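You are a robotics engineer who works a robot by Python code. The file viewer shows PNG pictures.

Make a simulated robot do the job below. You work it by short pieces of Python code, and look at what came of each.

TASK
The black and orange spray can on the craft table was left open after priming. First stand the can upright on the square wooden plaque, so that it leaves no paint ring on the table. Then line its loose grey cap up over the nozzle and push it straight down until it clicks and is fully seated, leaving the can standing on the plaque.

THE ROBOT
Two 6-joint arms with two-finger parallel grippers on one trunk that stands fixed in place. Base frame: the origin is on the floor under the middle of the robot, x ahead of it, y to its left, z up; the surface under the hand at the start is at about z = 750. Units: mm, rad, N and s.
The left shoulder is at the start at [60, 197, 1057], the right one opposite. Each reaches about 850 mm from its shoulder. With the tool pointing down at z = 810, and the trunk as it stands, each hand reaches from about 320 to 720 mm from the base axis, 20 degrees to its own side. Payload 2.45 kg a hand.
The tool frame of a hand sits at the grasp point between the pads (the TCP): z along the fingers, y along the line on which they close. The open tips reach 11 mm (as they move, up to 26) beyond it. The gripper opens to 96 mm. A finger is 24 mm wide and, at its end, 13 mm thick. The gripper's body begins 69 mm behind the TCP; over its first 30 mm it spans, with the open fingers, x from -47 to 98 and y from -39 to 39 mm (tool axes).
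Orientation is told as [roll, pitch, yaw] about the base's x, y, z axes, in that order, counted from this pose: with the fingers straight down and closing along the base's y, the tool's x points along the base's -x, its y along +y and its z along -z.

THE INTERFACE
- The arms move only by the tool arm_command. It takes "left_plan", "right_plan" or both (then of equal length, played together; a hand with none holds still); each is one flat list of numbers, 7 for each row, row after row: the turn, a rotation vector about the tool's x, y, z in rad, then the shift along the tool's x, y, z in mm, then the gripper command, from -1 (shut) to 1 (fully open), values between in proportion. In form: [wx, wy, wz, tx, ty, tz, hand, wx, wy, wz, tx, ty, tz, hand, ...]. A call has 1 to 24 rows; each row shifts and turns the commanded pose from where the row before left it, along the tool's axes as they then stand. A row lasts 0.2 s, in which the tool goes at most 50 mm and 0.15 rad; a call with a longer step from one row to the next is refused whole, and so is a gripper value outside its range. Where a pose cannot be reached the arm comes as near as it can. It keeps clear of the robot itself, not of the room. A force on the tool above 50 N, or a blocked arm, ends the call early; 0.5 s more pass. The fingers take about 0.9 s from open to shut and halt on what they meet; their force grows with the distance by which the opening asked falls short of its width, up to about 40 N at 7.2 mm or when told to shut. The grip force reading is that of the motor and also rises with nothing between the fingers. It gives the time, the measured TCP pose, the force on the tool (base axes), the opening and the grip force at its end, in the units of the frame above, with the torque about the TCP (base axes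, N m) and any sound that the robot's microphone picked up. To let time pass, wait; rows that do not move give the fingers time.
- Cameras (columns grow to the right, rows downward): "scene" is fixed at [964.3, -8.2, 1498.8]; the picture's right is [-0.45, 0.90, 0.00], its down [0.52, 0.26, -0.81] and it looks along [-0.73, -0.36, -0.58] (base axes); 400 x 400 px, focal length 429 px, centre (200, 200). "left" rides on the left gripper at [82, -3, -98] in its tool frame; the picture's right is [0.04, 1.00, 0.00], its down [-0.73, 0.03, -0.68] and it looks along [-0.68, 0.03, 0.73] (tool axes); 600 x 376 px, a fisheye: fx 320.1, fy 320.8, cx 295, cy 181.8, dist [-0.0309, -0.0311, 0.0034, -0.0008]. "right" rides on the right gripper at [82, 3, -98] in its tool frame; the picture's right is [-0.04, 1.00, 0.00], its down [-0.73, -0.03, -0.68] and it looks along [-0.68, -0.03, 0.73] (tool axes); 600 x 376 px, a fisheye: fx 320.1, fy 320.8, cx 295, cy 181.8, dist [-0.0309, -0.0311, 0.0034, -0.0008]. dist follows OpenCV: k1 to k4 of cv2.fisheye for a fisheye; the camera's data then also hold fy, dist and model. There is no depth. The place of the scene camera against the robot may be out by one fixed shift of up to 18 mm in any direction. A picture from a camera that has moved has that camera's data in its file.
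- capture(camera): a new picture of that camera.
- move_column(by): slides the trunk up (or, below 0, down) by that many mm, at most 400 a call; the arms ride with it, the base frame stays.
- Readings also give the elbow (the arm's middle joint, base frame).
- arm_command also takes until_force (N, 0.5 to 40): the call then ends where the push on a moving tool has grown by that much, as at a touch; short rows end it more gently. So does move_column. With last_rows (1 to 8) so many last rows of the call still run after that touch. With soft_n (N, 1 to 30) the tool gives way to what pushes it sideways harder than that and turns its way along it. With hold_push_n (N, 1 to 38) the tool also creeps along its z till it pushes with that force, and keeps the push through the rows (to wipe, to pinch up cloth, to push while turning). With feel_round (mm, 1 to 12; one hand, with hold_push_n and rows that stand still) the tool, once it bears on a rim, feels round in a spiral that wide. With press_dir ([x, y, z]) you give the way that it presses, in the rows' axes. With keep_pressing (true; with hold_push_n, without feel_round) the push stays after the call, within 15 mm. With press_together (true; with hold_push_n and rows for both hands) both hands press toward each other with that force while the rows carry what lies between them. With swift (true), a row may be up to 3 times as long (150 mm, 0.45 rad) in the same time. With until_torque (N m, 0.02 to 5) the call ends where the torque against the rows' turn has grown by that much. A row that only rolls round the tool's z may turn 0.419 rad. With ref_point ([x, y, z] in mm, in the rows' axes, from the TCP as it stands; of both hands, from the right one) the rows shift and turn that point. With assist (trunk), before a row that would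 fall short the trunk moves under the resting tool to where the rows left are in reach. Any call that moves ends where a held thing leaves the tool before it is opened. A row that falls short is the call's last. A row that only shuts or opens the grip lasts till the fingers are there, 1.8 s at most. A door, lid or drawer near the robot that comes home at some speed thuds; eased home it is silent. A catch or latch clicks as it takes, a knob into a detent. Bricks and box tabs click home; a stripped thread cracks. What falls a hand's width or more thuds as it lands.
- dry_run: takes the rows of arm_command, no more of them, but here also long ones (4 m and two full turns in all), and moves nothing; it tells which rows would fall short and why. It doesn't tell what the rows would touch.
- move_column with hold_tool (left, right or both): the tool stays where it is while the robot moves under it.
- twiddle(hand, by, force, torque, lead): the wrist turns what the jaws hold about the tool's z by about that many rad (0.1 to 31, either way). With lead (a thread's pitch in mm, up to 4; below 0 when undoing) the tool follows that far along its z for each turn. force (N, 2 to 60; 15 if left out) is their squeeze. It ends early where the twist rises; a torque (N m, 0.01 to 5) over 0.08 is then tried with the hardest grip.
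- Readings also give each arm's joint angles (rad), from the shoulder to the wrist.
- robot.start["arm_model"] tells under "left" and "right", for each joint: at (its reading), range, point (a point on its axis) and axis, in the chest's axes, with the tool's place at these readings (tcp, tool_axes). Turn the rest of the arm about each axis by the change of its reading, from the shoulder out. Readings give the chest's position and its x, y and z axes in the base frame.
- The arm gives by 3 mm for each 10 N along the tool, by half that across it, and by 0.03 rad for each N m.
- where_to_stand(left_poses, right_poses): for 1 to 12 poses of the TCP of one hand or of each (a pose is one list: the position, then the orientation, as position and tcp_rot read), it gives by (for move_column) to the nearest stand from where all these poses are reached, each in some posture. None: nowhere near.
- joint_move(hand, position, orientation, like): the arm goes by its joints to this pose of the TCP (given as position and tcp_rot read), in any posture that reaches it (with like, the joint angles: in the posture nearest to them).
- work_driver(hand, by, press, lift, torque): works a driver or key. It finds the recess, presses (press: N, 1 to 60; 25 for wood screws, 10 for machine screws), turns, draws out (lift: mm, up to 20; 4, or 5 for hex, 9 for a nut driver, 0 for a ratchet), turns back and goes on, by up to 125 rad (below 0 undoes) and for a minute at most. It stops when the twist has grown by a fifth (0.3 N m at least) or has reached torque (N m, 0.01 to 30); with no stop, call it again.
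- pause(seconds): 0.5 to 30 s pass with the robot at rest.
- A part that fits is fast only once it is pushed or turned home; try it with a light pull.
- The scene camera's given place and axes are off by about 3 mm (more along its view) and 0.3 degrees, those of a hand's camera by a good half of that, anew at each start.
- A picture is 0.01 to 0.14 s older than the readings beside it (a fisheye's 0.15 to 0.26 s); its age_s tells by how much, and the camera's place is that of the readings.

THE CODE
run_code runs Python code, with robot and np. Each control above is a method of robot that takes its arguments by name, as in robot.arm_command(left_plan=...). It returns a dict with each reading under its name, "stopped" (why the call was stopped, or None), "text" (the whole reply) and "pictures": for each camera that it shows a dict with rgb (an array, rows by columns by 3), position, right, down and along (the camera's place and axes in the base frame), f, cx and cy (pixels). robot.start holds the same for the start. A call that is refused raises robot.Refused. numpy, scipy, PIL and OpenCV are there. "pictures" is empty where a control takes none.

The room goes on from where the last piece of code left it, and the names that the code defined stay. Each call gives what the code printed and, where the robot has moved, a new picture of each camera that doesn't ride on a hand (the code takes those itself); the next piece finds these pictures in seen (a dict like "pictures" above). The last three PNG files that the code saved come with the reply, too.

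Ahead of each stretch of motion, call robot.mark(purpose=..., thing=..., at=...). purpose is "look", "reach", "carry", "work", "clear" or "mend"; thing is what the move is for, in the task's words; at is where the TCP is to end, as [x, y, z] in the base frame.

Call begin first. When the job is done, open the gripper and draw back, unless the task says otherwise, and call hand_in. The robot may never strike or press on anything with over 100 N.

Request:
begin()

```text
The code runs in /workdir/runs/start0.
t: 0.0
left_position: [439.4, -4.6, 1090.4]
left_tcp_rot: [0.001, -0.001, 0.001]
left_contact_force: [-0.7, 0.4, -0.1]
left_torque: [0.01, 0.01, 0.03]
left_width: 96.0
left_finger_force: 0.0
left_joint angles: [-0.634, 0.529, 0.0, 1.517, -0.29, 1.318, 0.738]
left_elbow: [221.0, 180.1, 1351.9]
right_position: [369.0, -424.7, 1144.5]
right_tcp_rot: [0.001, -0.001, 0.0]
right_contact_force: [0.4, 0.5, -0.4]
right_torque: [-0.03, -0.01, -0.01]
right_width: 95.9
right_finger_force: 0.0
right_joint angles: [0.333, 0.017, 0.0, 1.55, -0.332, 1.461, -0.314]
right_elbow: [99.2, -321.5, 1363.5]
trunk travel left (down, up): [-532.0, 58.0]
chest position: [1.4, -0.3, 1056.1]
chest axes: [[1.0, 0.0002, -0.0005], [-0.0002, 1.0, 0.0], [0.0005, 0.0, 1.0]]
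at 0 s; pictures: scene
```

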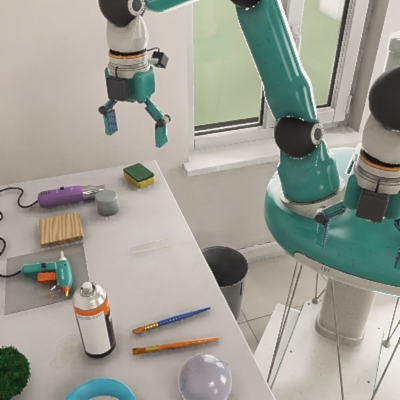

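```python
from PIL import Image
import cv2
print(robot.start.keys())
print(robot.start['arm_model'])
def save(p,name,s=2):
    im=Image.fromarray(p['rgb']); im=im.resize((im.width*s,im.height*s),Image.LANCZOS); im.save(name)
P={}
for c in ['scene','left','right']:
    r=robot.capture(camera=c)
    p=r['pictures'][c]; P[c]=p
    print(c,{k:v for k,v in p.items() if k!='rgb'})
    save(p,c+'.png',3 if c=='scene' else 2)
```

```text
dict_keys(['stopped', 'text', 't', 'left_position', 'left_tcp_rot', 'left_contact_force', 'left_torque', 'left_width', 'left_finger_force', 'left_joint angles', 'left_elbow', 'right_position', 'right_tcp_rot', 'right_contact_force', 'right_torque', 'right_width', 'right_finger_force', 'right_joint angles', 'right_elbow', 'trunk travel left (down, up)', 'chest position', 'chest axes', 'pictures', 'arm_model'])
{'left': {'at': [-0.6339, 0.52883, 0.0, 1.51704, -0.2892, 1.31825, 0.7381], 'range': [[-2.25147, 2.25147], [-1.46608, 2.05949], [0.0, 0.0], [0.03491, 2.56563], [-2.86234, 2.86234], [-2.00713, 2.00713], [-3.00197, 3.00197]], 'point': [[59.6, 143.0, -147.0], [59.5, 197.2, 1.5], [100.3, 198.8, 93.3], [220.2, 179.2, 296.8], [298.6, 121.5, 307.1], [437.6, -4.8, 258.9], [437.7, -4.9, 188.9]], 'axis': [[-0.0004, 0.3429, 0.9394], [0.5924, 0.7569, -0.276], [0.0, 0.0, 0.0], [0.5924, 0.7569, -0.276], [-0.7167, 0.6516, 0.2487], [0.6728, 0.7398, 0.0003], [-0.001, 0.0006, 1.0]], 'slides': [False, False, False, False, False, False, False], 'tcp': [437.8, -5.0, 37.3], 'tool_axes': [[-1.0, -0.0001, -0.001], [-0.0001, 1.0, -0.0006], [0.001, -0.0006, -1.0]]}, 'right': {'at': [0.33266, 0.01798, 0.0, 1.5495, -0.33196, 1.46171, -0.31503], 'range': [[-2.25147, 2.25147], [-1.46608, 2.05949], [0.0, 0.0], [0.03491, 2.56563], [-2.86234, 2.86234], [-2.00713, 2.00713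], [-3.00197, 3.00197]], 'point': [[59.6, -142.9, -147.0], [59.5, -197.2, 1.5], [61.2, -232.1, 95.7], [98.6, -324.5, 310.7], [184.7, -364.7, 334.2], [368.1, -424.4, 313.2], [368.1, -424.4, 243.2]], 'axis': [[0.0004, 0.3429, -0.9394], [0.3264, 0.8879, 0.3242], [0.0, 0.0, 0.0], [0.3264, 0.8879, 0.3242], [0.9453, -0.3078, -0.1084], [0.3097, 0.9508, 0.0004], [0.0006, 0.0002, -1.0]], 'slides': [False, False, False, False, False, False, False], 'tcp': [368.2, -424.3, 91.6], 'tool_axes': [[-1.0, -0.0001, -0.0006], [-0.0001, 1.0, 0.0002], [0.0006, 0.0002, -1.0]]}}
scene {'position': array([ 964.3,   -8.2, 1498.8]), 'right': array([-0.4461,  0.895 ,  0.    ]), 'down': array([ 0.5199,  0.2591, -0.814 ]), 'along': array([-0.7285, -0.3631, -0.5808]), 'f': 429.3, 'cx': 200.0, 'cy': 200.0, 'age_s': 0.021}
left {'position': array([ 356.3,   -8.2, 1189.1]), 'right': array([-0.0407,  0.9992, -0.001 ]), 'down': array([0.734 , 0.0306, 0.6784]), 'along': array([ 0.6779,  0.0269, -0.7346]), 'f': 320.1, 'cx': 295.0, 'cy': 181.8, 'fy': 320.8, 'dist': array([-0.0309, -0.0311,  0.0034, -0.0008]), 'model': 'fisheye', 'age_s': 0.21}
right {'position': array([ 287.6, -422. , 1243.8]), 'right': array([ 4.060e-02,  9.992e-01, -4.000e-04]), 'down': array([ 0.7332, -0.0295,  0.6794]), 'along': array([ 0.6788, -0.0279, -0.7338]), 'f': 320.1, 'cx': 295.0, 'cy': 181.8, 'fy': 320.8, 'dist': array([-0.0309, -0.0311,  0.0034, -0.0008]), 'model': 'fisheye', 'age_s': 0.226}
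at 0 s; pictures: scene.png, left.png, right.png
```

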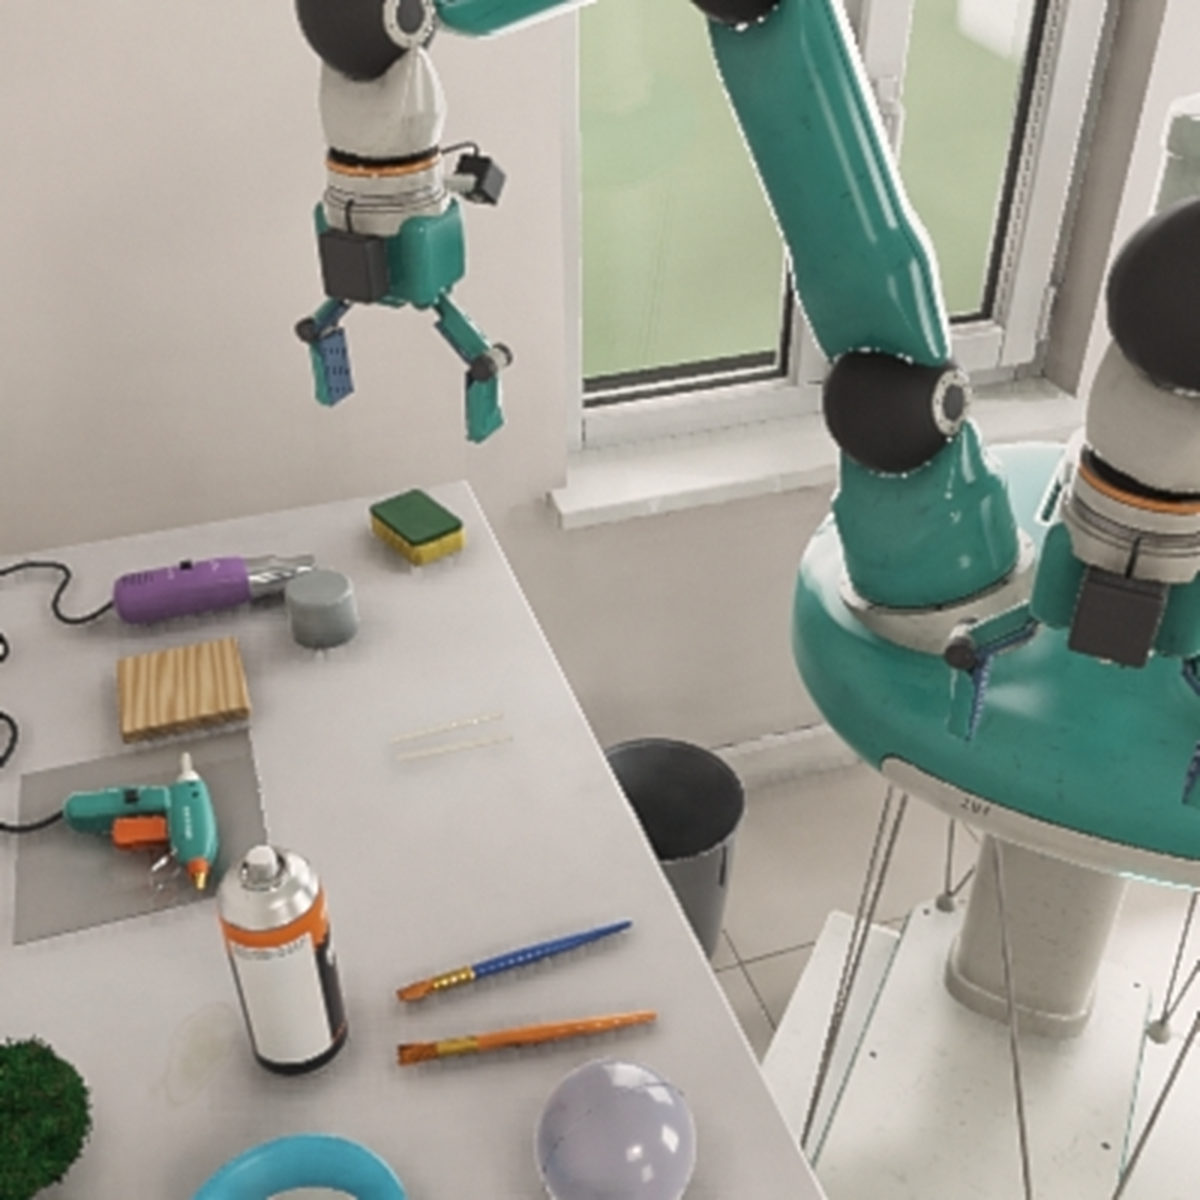

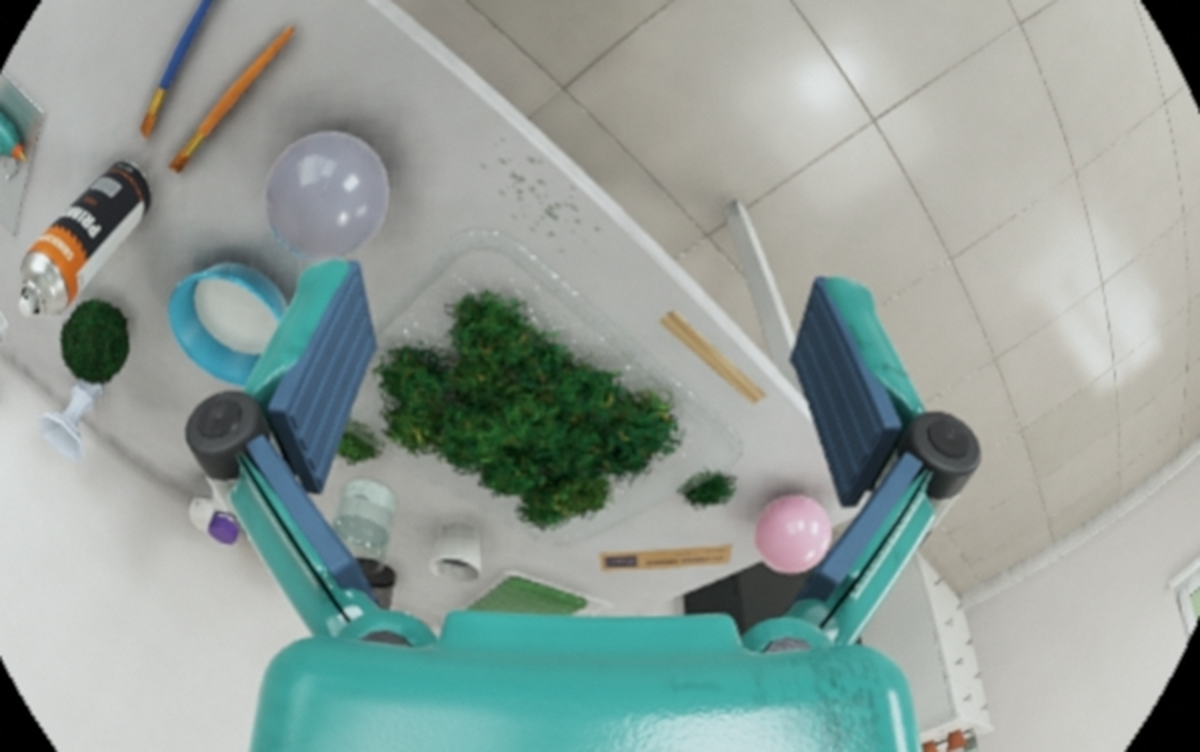

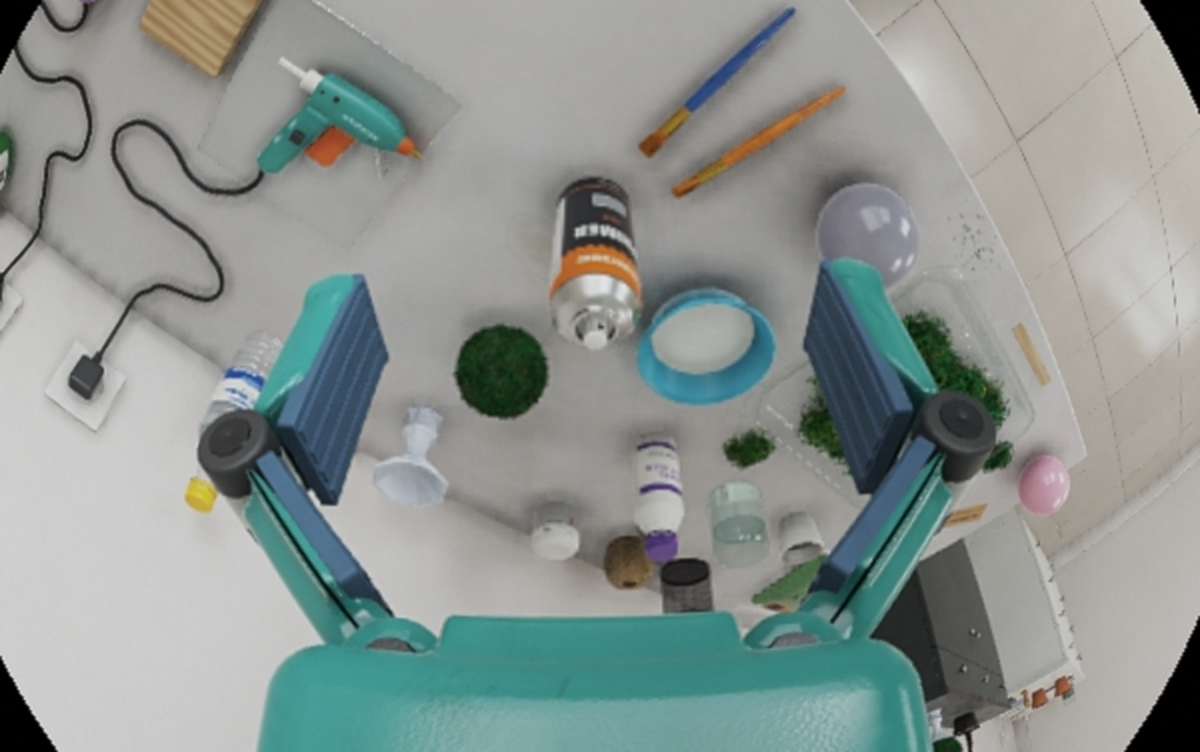

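```python
def ray(p,u,v):
    if p.get('model')=='fisheye':
        K=np.array([[p['f'],0,p['cx']],[0,p['fy'],p['cy']],[0,0,1]])
        x=(u-p['cx'])/p['f']; y=(v-p['cy'])/p['fy']; rd=np.hypot(x,y); k=p['dist']
        th=rd
        for _ in range(30):
            g=th*(1+k[0]*th**2+k[1]*th**4+k[2]*th**6+k[3]*th**8)-rd
            dg=1+3*k[0]*th**2+5*k[1]*th**4+7*k[2]*th**6+9*k[3]*th**8
            th-=g/dg
        s=np.sin(th)/max(rd,1e-9); d=np.array([x*s,y*s,np.cos(th)])
    else:
        d=np.array([(u-p['cx'])/p['f'],(v-p['cy'])/p['f'],1.])
    w=d[0]*np.array(p['right'])+d[1]*np.array(p['down'])+d[2]*np.array(p['along'])
    return np.array(p['position'],float),w/np.linalg.norm(w)
def proj(p,X):
    X=np.atleast_2d(X)-p['position']
    c=np.stack([X@p['right'],X@p['down'],X@p['along']],1)
    if p.get('model')=='fisheye':
        r=np.hypot(c[:,0],c[:,1]); th=np.arctan2(r,c[:,2]); k=p['dist']
        rd=th*(1+k[0]*th**2+k[1]*th**4+k[2]*th**6+k[3]*th**8)
        return np.stack([p['cx']+p['f']*rd*c[:,0]/np.maximum(r,1e-9),p['cy']+p['fy']*rd*c[:,1]/np.maximum(r,1e-9)],1)
    return np.stack([p['cx']+p['f']*c[:,0]/c[:,2],p['cy']+p['f']*c[:,1]/c[:,2]],1)
def onz(p,u,v,z):
    o,d=ray(p,u,v); return o+d*(z-o[2])/d[2]
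def tri(obs):
    A=np.zeros((3,3));b=np.zeros(3);R=[]
    for p,u,v in obs:
        o,d=ray(p,u,v);M=np.eye(3)-np.outer(d,d);A+=M;b+=M@o;R.append((o,M))
    X=np.linalg.solve(A,b)
    return X.round(1),[round(float(np.linalg.norm(M@(X-o))),1) for o,M in R]
def crop(p,box,name,s=8,pts=None,grid=10):
    x0,y0,x1,y1=box
    im=cv2.resize(p['rgb'][y0:y1,x0:x1],None,fx=s,fy=s,interpolation=cv2.INTER_CUBIC).copy()
    if grid:
        for x in range((x0//grid+1)*grid,x1,grid):
            X=int((x-x0+.5)*s); cv2.line(im,(X,0),(X,8),(255,0,0),1); cv2.putText(im,str(x),(X-12,20),0,.4,(255,0,0),1)
        for y in range((y0//grid+1)*grid,y1,grid):
            Y=int((y-y0+.5)*s); cv2.line(im,(0,Y),(8,Y),(255,0,0),1); cv2.putText(im,str(y),(10,Y+4),0,.4,(255,0,0),1)
    if pts is not None:
        for u,v in pts:
            cv2.circle(im,(int(round((u-x0+.5)*s)),int(round((v-y0+.5)*s))),1,(255,0,255),-1)
    Image.fromarray(im).save(name)
crop(P['scene'],(30,165,140,255),'a.png',10)
crop(P['scene'],(55,270,135,370),'b.png',10)
crop(P['right'],(255,75,345,185),'c.png',9)
print('nozzle',tri([(P['scene'],87,285),(P['right'],297.5,170),(P['left'],14,150)]))
print('brush tip blue',tri([(P['scene'],210.5,308.3),(P['right'],397,4.5)]))
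print('brush tip orange',tri([(P['scene'],218.5,339),(P['right'],422.5,45),(P['left'],147,14)]))
print('plaque corner',tri([(P['scene'],40.3,243),(P['right'],108,37.5)]))
```

```text
nozzle (array([ 564.3, -433.7,  917.9]), [3.7, 4.4, 5.0])
brush tip blue (array([ 378.9, -269.2,  745.9]), [4.1, 4.1])
brush tip orange (array([ 443.9, -220. ,  747.5]), [5.0, 4.6, 3.8])
plaque corner (array([ 387.8, -760.4,  749.8]), [4.1, 4.1])
at 0 s; pictures: a.png, b.png, c.png
```

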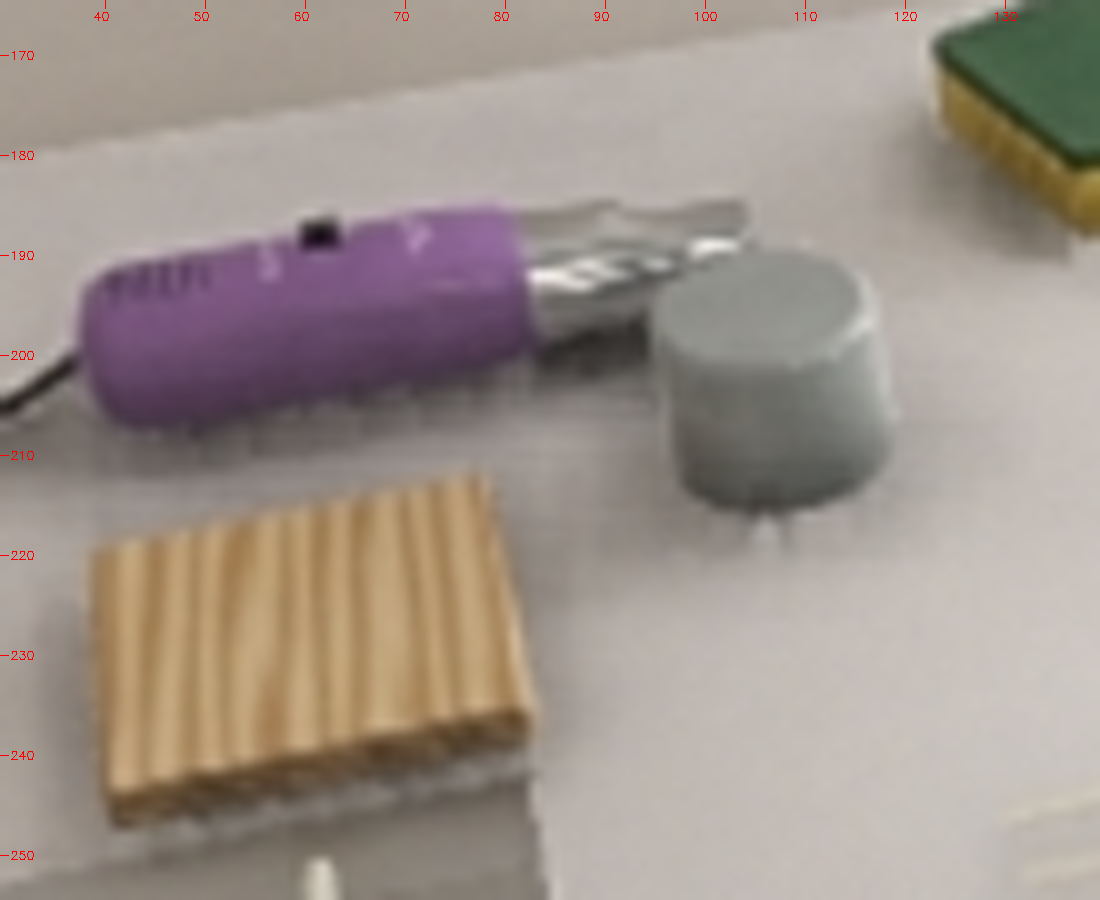

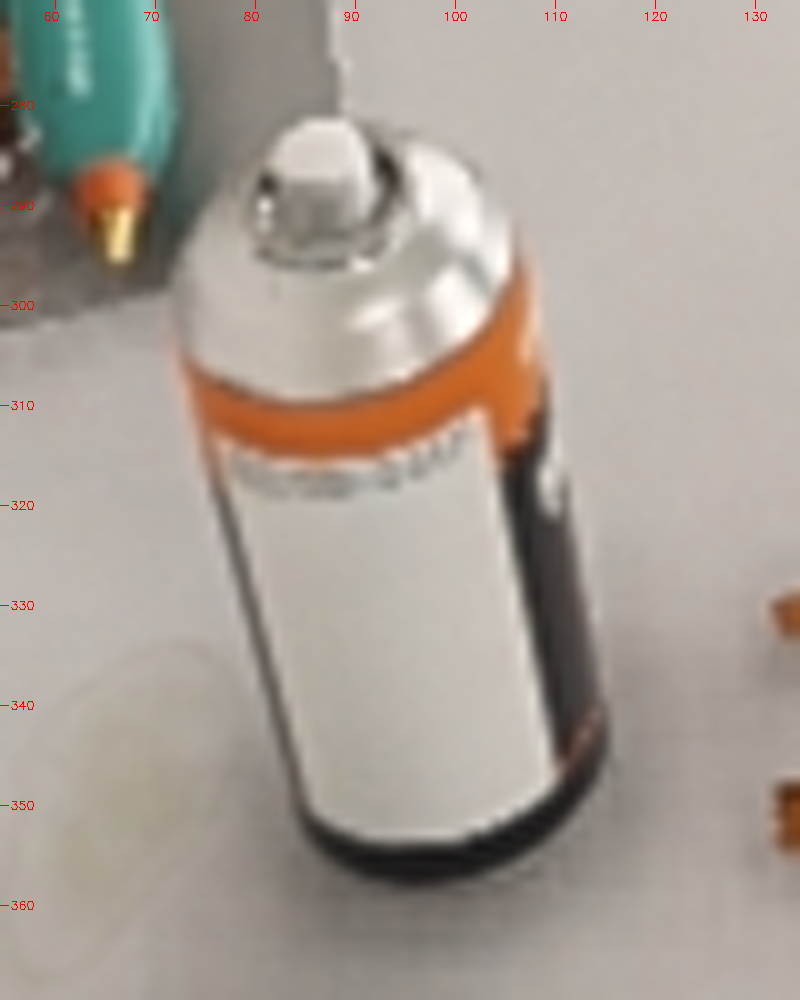

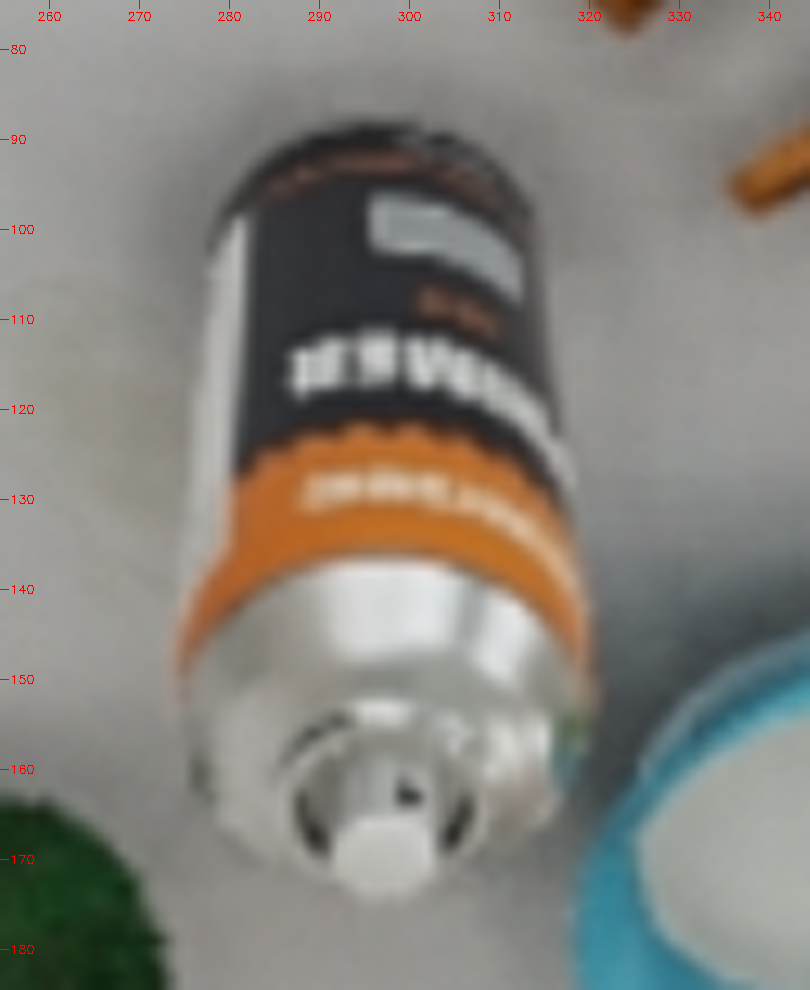

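```python
crop(P['left'],(0,0,200,170),'a.png',6)
crop(P['right'],(60,0,250,135),'b.png',6)
crop(P['scene'],(0,235,240,400),'c.png',5)
```

```text
at 0 s; pictures: a.png, b.png, c.png
```

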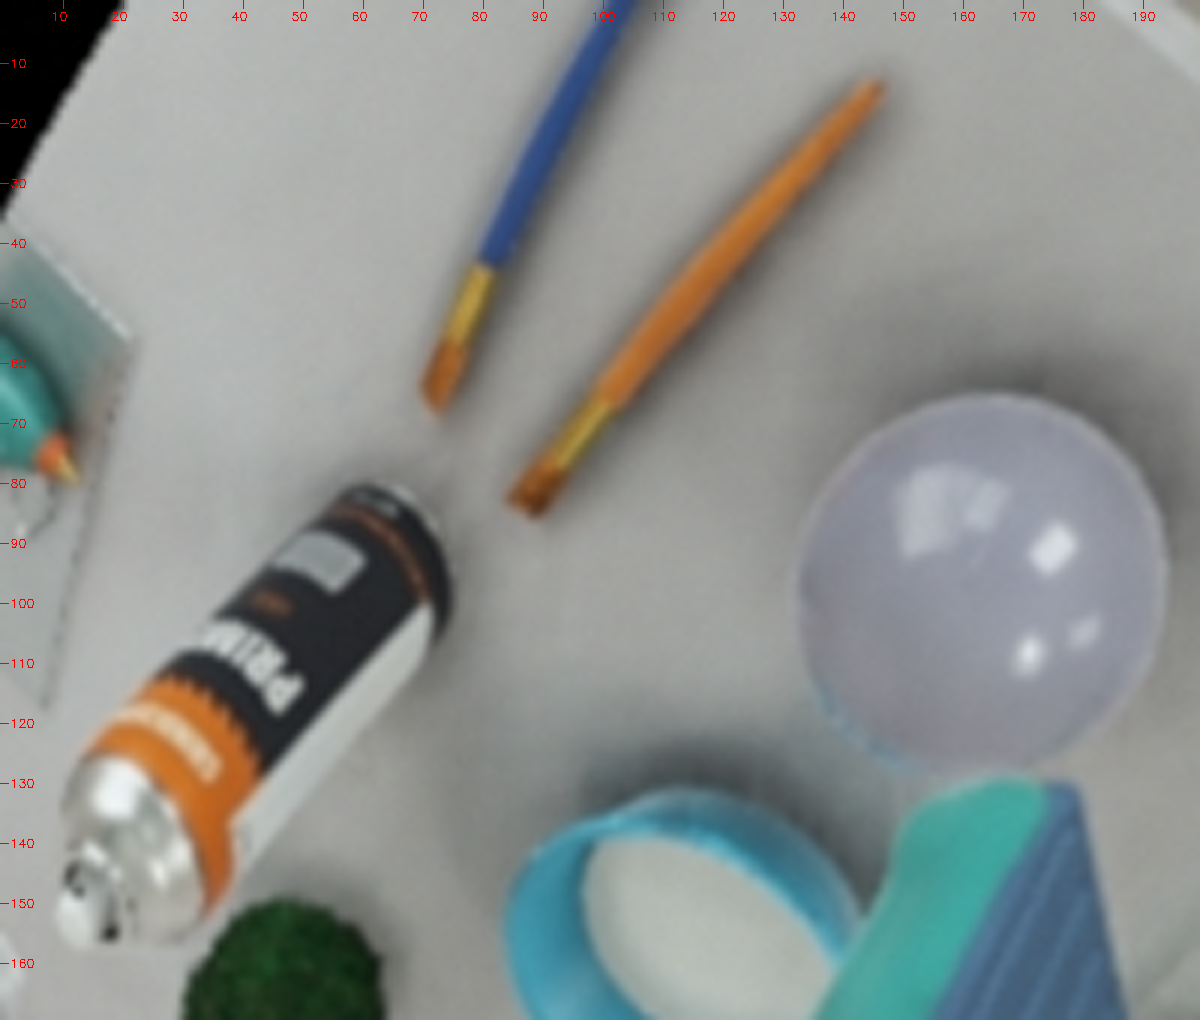

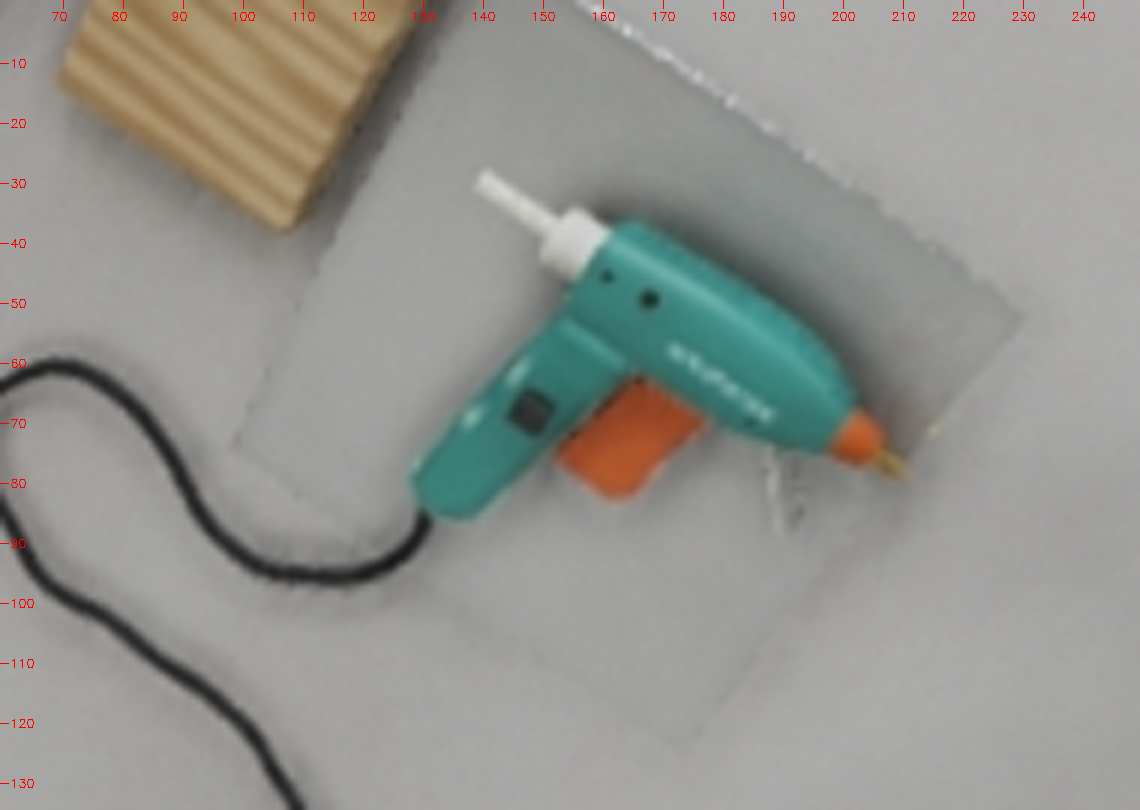

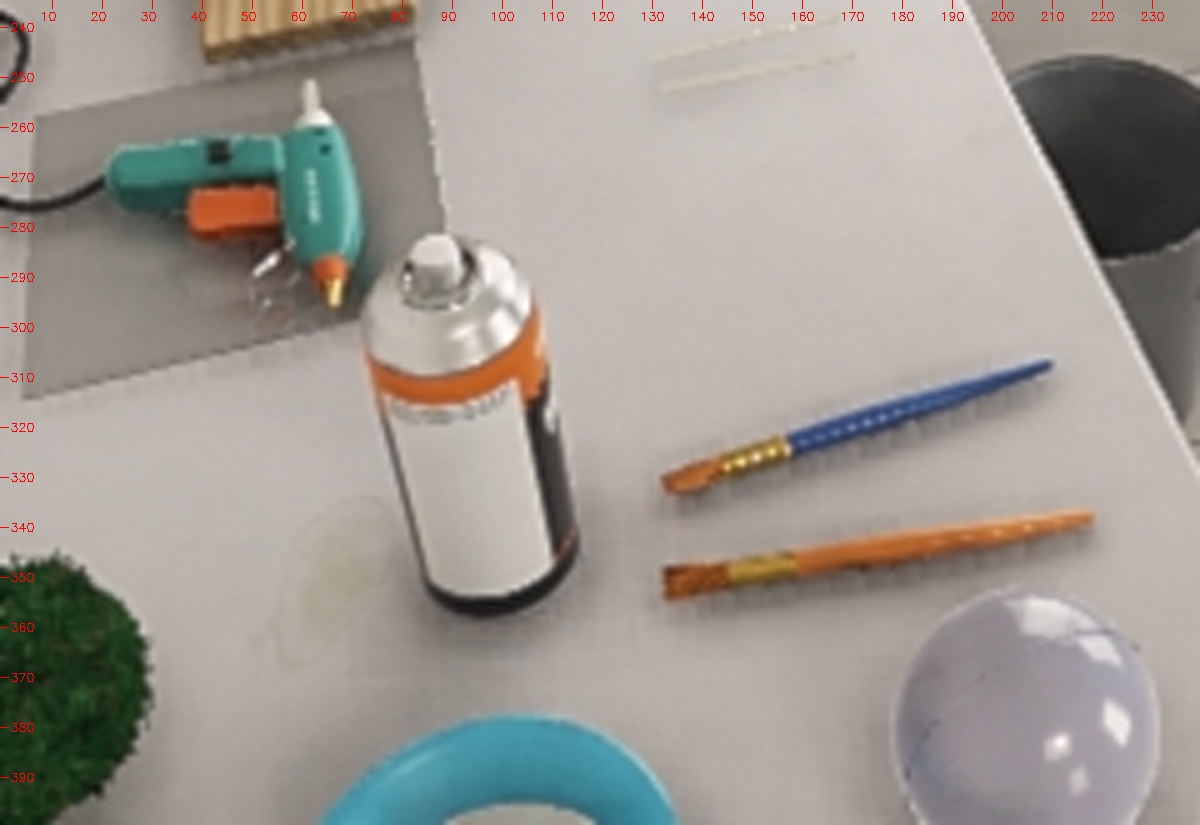

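```python
crop(P['right'],(305,0,475,150),'a.png',6)
crop(P['left'],(0,70,90,170),'b.png',10)
crop(P['scene'],(85,40,185,160),'c.png',8,pts=proj(P['scene'],np.array([[369,-424.7+s*48,1144.5-11] for s in(-1,1)])))
```

```text
at 0 s; pictures: a.png, b.png, c.png
```

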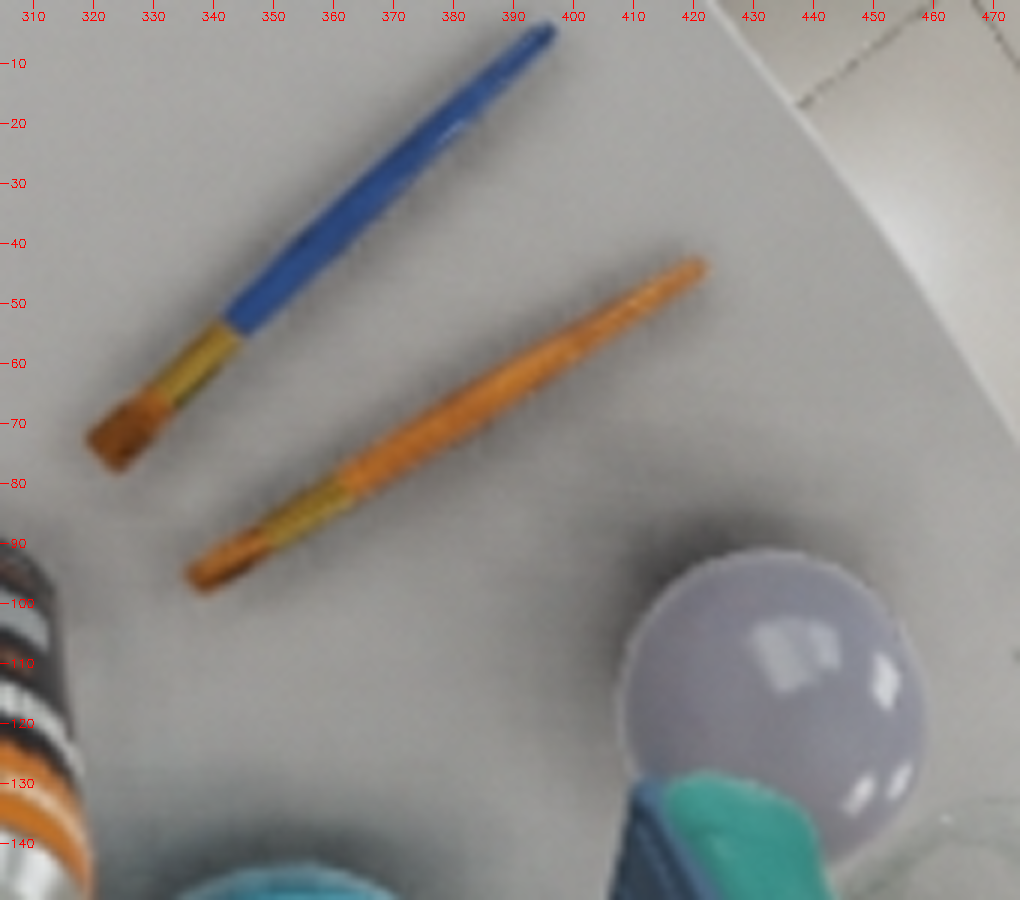

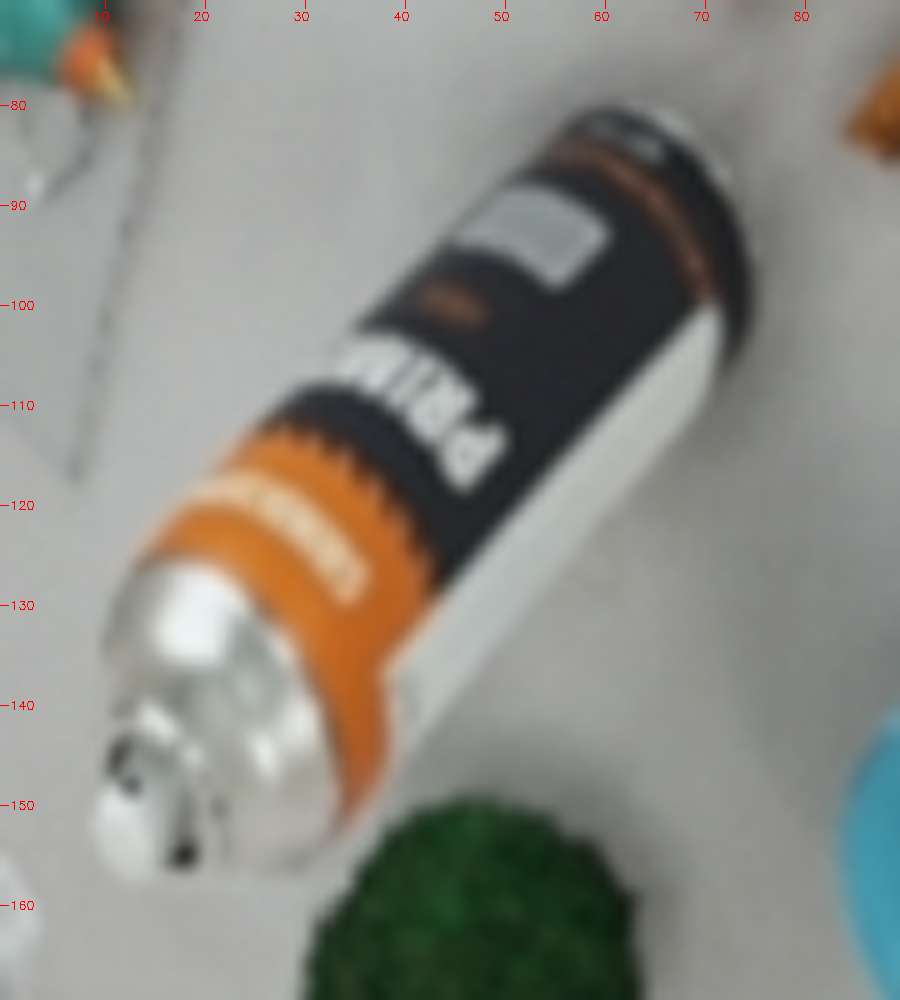

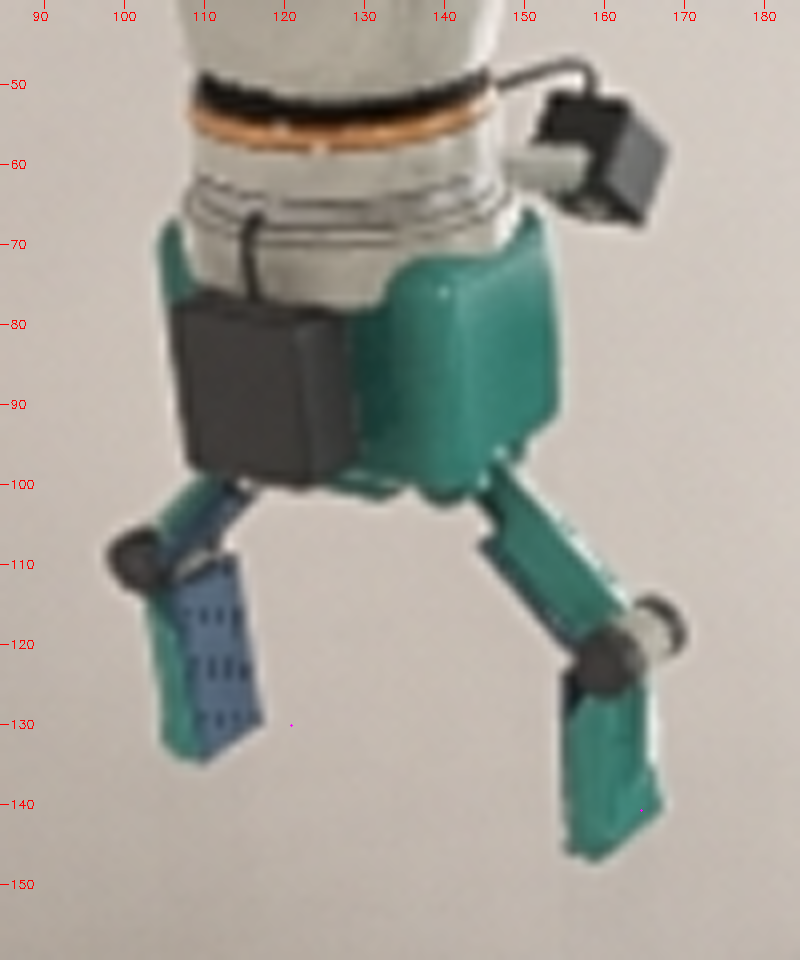

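```python
from scipy.optimize import least_squares
from scipy.spatial.transform import Rotation as Rot
def adj(p,x):
    q=dict(p); R=Rot.from_rotvec(x[3:6]).as_matrix()
    q['position']=np.array(p['position'])+x[:3]
    for k in('right','down','along'): q[k]=R@np.array(p[k])
    return q
L={'nozzle':dict(scene=(86.6,284.3),right=(297.2,169.7),left=(12.2,153)),
'btip':dict(scene=(210,307.5),right=(396.5,4)),
'otip':dict(scene=(218.5,338),right=(422,43.6),left=(146.2,13.3)),
'bfer':dict(scene=(157.5,323.8),right=(343.5,54.3),left=(80.7,43.8)),
'ofer':dict(scene=(159,347.2),right=(362.3,80.7),left=(100.3,66.5)),
'ofer2':dict(scene=(145.3,349),right=(349.3,89.5),left=(92.5,77)),
'gun':dict(scene=(66.5,295.7),right=(210.7,78.4),left=(12.2,79.8)),
'stick':dict(scene=(61.7,250.6),right=(139.5,29.3)),
'sw':dict(scene=(43.3,264.5),right=(148,68.2)),
'scr':dict(scene=(64.7,264.2),right=(167.6,49.3)),
'm1':dict(scene=(4,314.3),right=(174.5,124),left=(7,118)),
'm2':dict(scene=(6.8,257.8),right=(98,74)),
'm3':dict(right=(230.3,52),left=(21.8,56)),
'ball':dict(scene=(204.8,380.3),right=(433,117.5),left=(163.3,96.7)),
'pl1':dict(scene=(40.5,243.5),right=(107,38.8)),
'pl2':dict(scene=(38.7,219.5),right=(68.8,14)),
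}
names=list(L)
X0=np.array([tri([(P[c],*uv) for c,uv in L[n].items()])[0] for n in names])
cams=['scene','right','left']
def res(x):
    Q={c:adj(P[c],x[6*i:6*i+6]) for i,c in enumerate(cams)}
    X=x[18:].reshape(-1,3); r=[]
    for n,Xi in zip(names,X):
        for c,uv in L[n].items(): r+=list((proj(Q[c],Xi)[0]-uv)/0.5)
    r+=list((proj(Q['scene'],np.array([369,-472.7,1133.5]))[0]-(113.6,132.5))/0.8)
    r+=list(x[:3]/10)+list(x[3:6]/0.004)
    for i in(1,2): r+=list(x[6*i:6*i+3]/1.5)+list(x[6*i+3:6*i+6]/0.003)
    m=[X[names.index(k)][2] for k in('m1','m2','m3')]
    r+=[(m[0]-m[1])/.5,(m[0]-m[2])/.5]
    return np.array(r)
s=least_squares(res,np.r_[np.zeros(18),X0.ravel()],x_scale='jac')
print(s.cost); print(s.x[:18].reshape(3,6).round(4))
for n,X in zip(names,s.x[18:].reshape(-1,3)): print(n,X.round(1))
Q={c:adj(P[c],s.x[6*i:6*i+6]) for i,c in enumerate(cams)}
sadj=s.x[:6].copy()
```

```text
15.239765261188536
[[-1.40435e+01  2.55940e+00 -3.49250e+00 -2.50000e-03  1.50000e-03
  -2.30000e-03]
 [-9.40300e-01  1.32340e+00 -3.09900e-01  1.10000e-03 -1.10000e-03
   1.90000e-03]
 [ 1.56600e-01  1.37900e-01  1.94300e-01  1.40000e-03  1.00000e-03
  -8.00000e-04]]
nozzle [ 557.5 -428.   927. ]
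btip [ 373.6 -267.8  755.9]
otip [ 437.7 -217.9  755.8]
bfer [ 464.2 -349.5  758. ]
ofer [ 512.1 -316.5  758.1]
ofer2 [ 528.5 -338.   759.1]
gun [ 492.4 -567.6  765.5]
stick [ 383.3 -675.   768.2]
sw [ 451.5 -668.3  782.1]
scr [ 425.5 -626.9  778.5]
m1 [ 586.  -662.9  750.8]
m2 [ 452.3 -797.7  750.8]
m3 [ 453.3 -531.3  750.7]
ball [ 558.7 -191.2  796.6]
pl1 [ 384.8 -744.7  766.4]
pl2 [ 310.4 -821.2  766. ]
at 0 s; pictures: none, as the robot has not moved
```

```python
S=Q['scene']
pc=np.array([onz(S,*uv,766) for uv in [(40.5,243.5),(38.7,219.5),(78,211.8),(83,235)]]);print(pc.round(1),pc.mean(0),[np.linalg.norm(pc[i]-pc[i-1]) for i in range(4)])
def circ(c,r,z,n=60):
    a=np.linspace(0,2*np.pi,n,endpoint=False); return np.stack([c[0]+r*np.cos(a),c[1]+r*np.sin(a),np.full(n,z)],1)
def dcirc(p,c,r,z,pts):
    pp=proj(p,circ(c,r,z,1440)); 
    out=[]
    for q in pts:
        out.append(cv2.pointPolygonTest((pp*100).astype(np.float32).reshape(-1,1,2),(q[0]*100.,q[1]*100.),True)/100)
    return out
def rcirc(p,c,r,z,pts):
    return [np.linalg.norm(onz(p,*q,z)[:2]-c)-r for q in pts]
def f(x):
    c=x[:2];r=x[2];h=x[3]
    return rcirc(S,c,r,750,[(97.2,211),(100,214),(106,215.7),(112,214.7),(116.5,212),(118.6,208)])+rcirc(S,c,r-1,h,[(94.4,196.5),(98,191.3),(105,189.3),(112,190.2),(116.5,194),(105,201.8),(99,201)])
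o=least_squares(f,[200,-760,30,800]);print('cap',o.x,o.fun.round(1)); capx=o.x
def f(x):
    c=x[:2];r=x[2];h=x[3]
    return rcirc(S,c,r,750,[(85.3,353),(90,357),(96,358),(104,356.3),(111,351.5),(114.7,345)])+rcirc(S,c,r,h,[(73.5,304),(79,308.7),(86,310),(95,308),(103,302.5),(106,296)])+rcirc(Q['right'],c,r,750,[(280,97.5),(287,90.5),(296,88),(305,90),(312,96)])+rcirc(Q['right'],c,r,h,[(276,149),(283,140.5),(297,136),(310,139.5),(318,148.5)])+rcirc(Q['left'],c,r,h,[(17,124.8),(23,127),(30,136),(33.5,147)])
o=least_squares(f,[557,-428,30,890]);print('can',o.x,o.fun.round(1)); canx=o.x
crop(P['scene'],(30,165,140,255),'a.png',10,pts=np.r_[proj(S,circ(capx[:2],capx[2],750)),proj(S,circ(capx[:2],capx[2],capx[3]))])
cc=np.r_[circ(canx[:2],canx[2],750),circ(canx[:2],canx[2],canx[3]),circ(canx[:2],7.5,927,20),circ(canx[:2],14,912,30)]
crop(P['scene'],(55,270,135,370),'b.png',10,pts=proj(S,cc))
crop(P['right'],(255,75,345,185),'c.png',9,pts=proj(Q['right'],cc))
```

```text
[[ 384.6 -744.9  766. ]
 [ 310.4 -821.   766. ]
 [ 234.4 -746.7  766. ]
 [ 309.2 -668.6  766. ]] [ 309.64546216 -745.29568051  766.        ] [np.float64(107.22078573839974), np.float64(106.29420457064064), np.float64(106.37059511156323), np.float64(108.1604683656174)]
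cap [ 169.34557023 -694.29147587   31.87830967  798.3412656 ] [-1.5 -1.7  0.5  0.8 -0.1 -0.4  0.3  1.8  0.6 -1.4 -0.   1.2  0. ]
can [ 557.50327303 -428.56525509   29.72741639  893.70865365] [ 1.3  0.4 -0.9 -1.6 -1.1  0.2 -0.   0.1  0.3  0.3  0.9  0.9  0.6 -0.2
 -0.   0.1  0.8 -0.4 -1.2 -0.7 -0.4  0.5  0.4  0.8 -0.6 -0.4]
at 0 s; pictures: a.png, b.png, c.png
```

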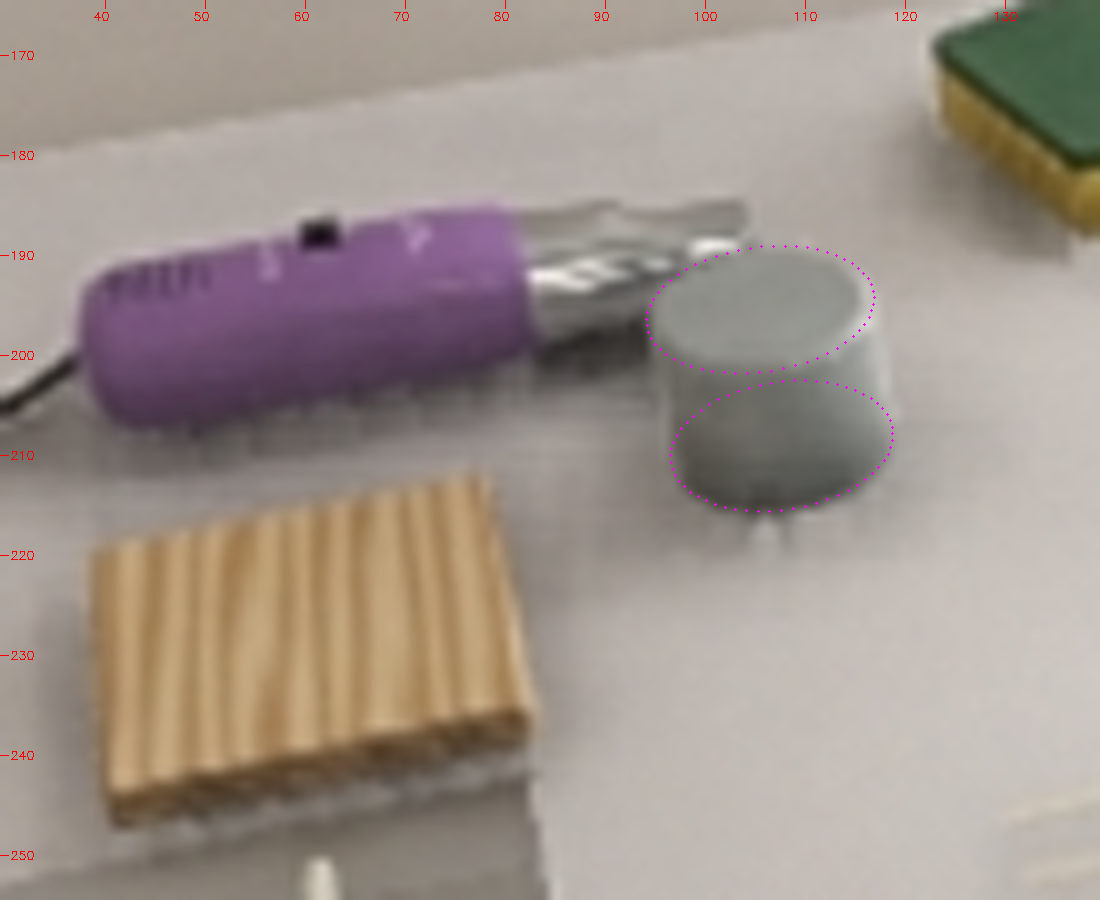

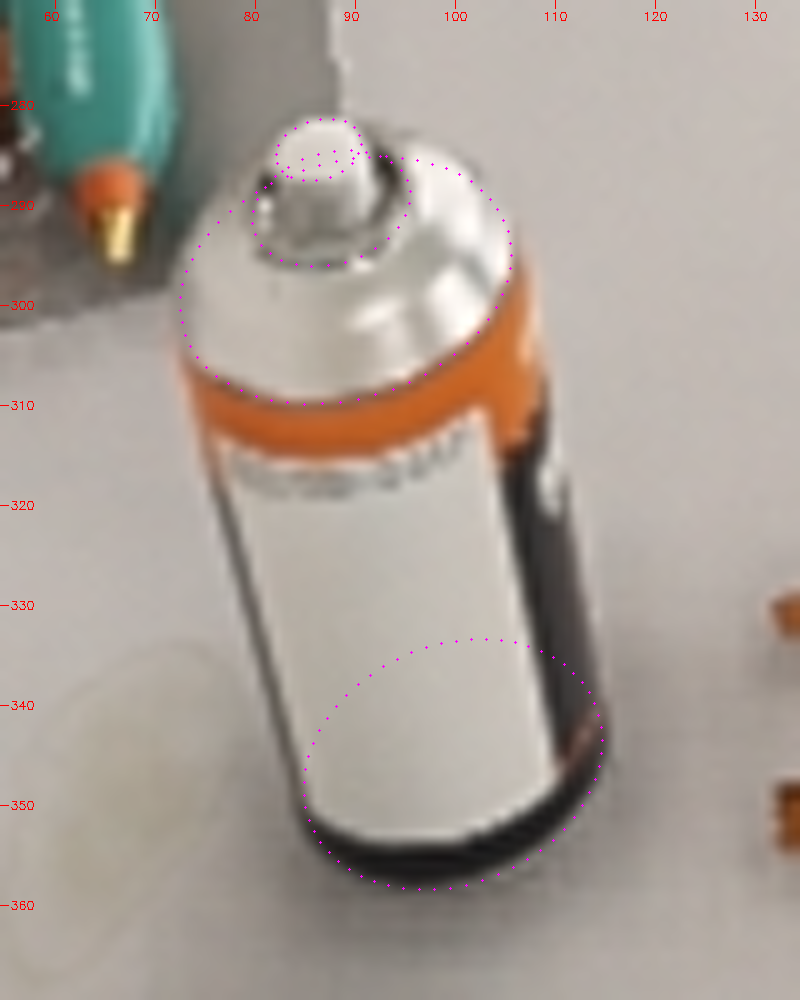

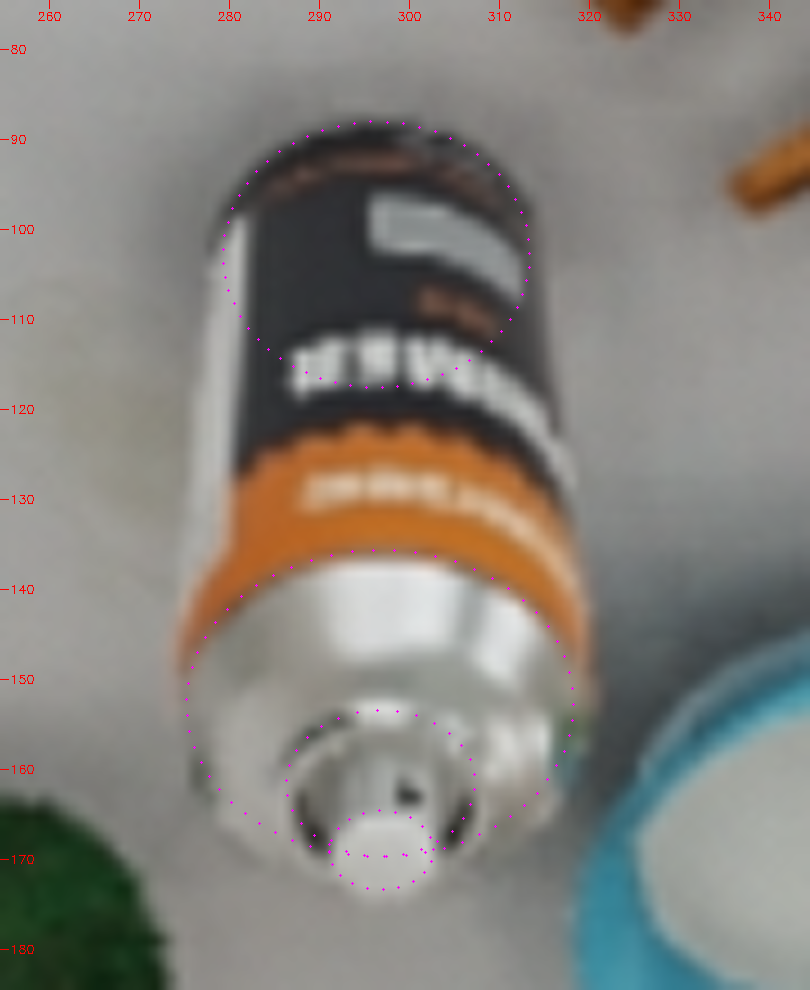

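```python
R0=np.diag([-1.,1,-1])
def Rof(rpy): return Rot.from_euler('xyz',rpy).as_matrix()@R0
last=robot.start
def cur(): return np.array(last['right_position'],float),Rof(last['right_tcp_rot'])
def rows_from(poses,start=None):
    p,R=start or cur(); out=[]
    for q,Rq,g in poses:
        w=Rot.from_matrix(R.T@Rq).as_rotvec(); t=R.T@(np.array(q)-p)
        out+=list(map(float,[*w,*t,g])); p,R=np.array(q,float),Rq
    return out
def path(ctrl,rpy,g,n,start=None,rspan=(0,1),g0=None):
    # Bezier through control points, eased by arc length
    p,R=start or cur(); C=np.array([p]+list(ctrl),float)
    from scipy.special import comb
    t=np.linspace(0,1,400); k=len(C)-1
    B=sum(comb(k,i)*(t**i*(1-t)**(k-i))[:,None]*C[i] for i in range(k+1))
    sl=np.r_[0,np.cumsum(np.linalg.norm(np.diff(B,axis=0),axis=1))]; sl/=sl[-1]
    v=np.minimum(1,np.minimum(np.arange(n)+1,n-np.arange(n))/3.); u=np.cumsum(v)/v.sum()
    w=Rot.from_matrix(R.T@Rof(rpy)).as_rotvec(); poses=[]
    for ui in u:
        q=np.array([np.interp(ui,sl,B[:,j]) for j in range(3)])
        a=np.clip((ui-rspan[0])/(rspan[1]-rspan[0]),0,1)
        poses.append((q,R@Rot.from_rotvec(w*a).as_matrix(),g))
    return poses
def show(r):
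    print('stopped:',r['stopped'])
    print('\n'.join(l for l in r['text'].split('\n') if not l.startswith('left_') and not l.startswith('chest axes')))
def go(poses,start=None,**kw):
    global last
    last=robot.arm_command(right_plan=rows_from(poses,start),**kw); show(last); return last
print(robot.where_to_stand(right_poses=[[557.5,-428.5,875,0,0,-0.4],[557.5,-428.5,970,0,0,-0.4],[309.6,-745.3,891,0,0,-1.1],[309.6,-745.3,1010,0,0,-1.1],[169,-694,785,0,0,-1.1],[169,-694,1000,0,0,-1.1]])['text'])
ps=[((557.5,-428.5,970),Rof([0,0,-.4]),1),((557.5,-428.5,875),Rof([0,0,-.4]),1),((557.5,-428.5,950),Rof([0,0,-.4]),1),((309.6,-745.3,950),Rof([0,0,-1.1]),1),((309.6,-745.3,888),Rof([0,0,-1.1]),1),((309.6,-745.3,1000),Rof([0,0,-1.1]),1),((169,-694,1000),Rof([0,0,-1.1]),1),((169,-694,785),Rof([0,0,-1.1]),1)]
print(robot.dry_run(right_plan=rows_from(ps))['text'])
```

```text
by: None
every row is in reach
at 0 s; pictures: scene
```

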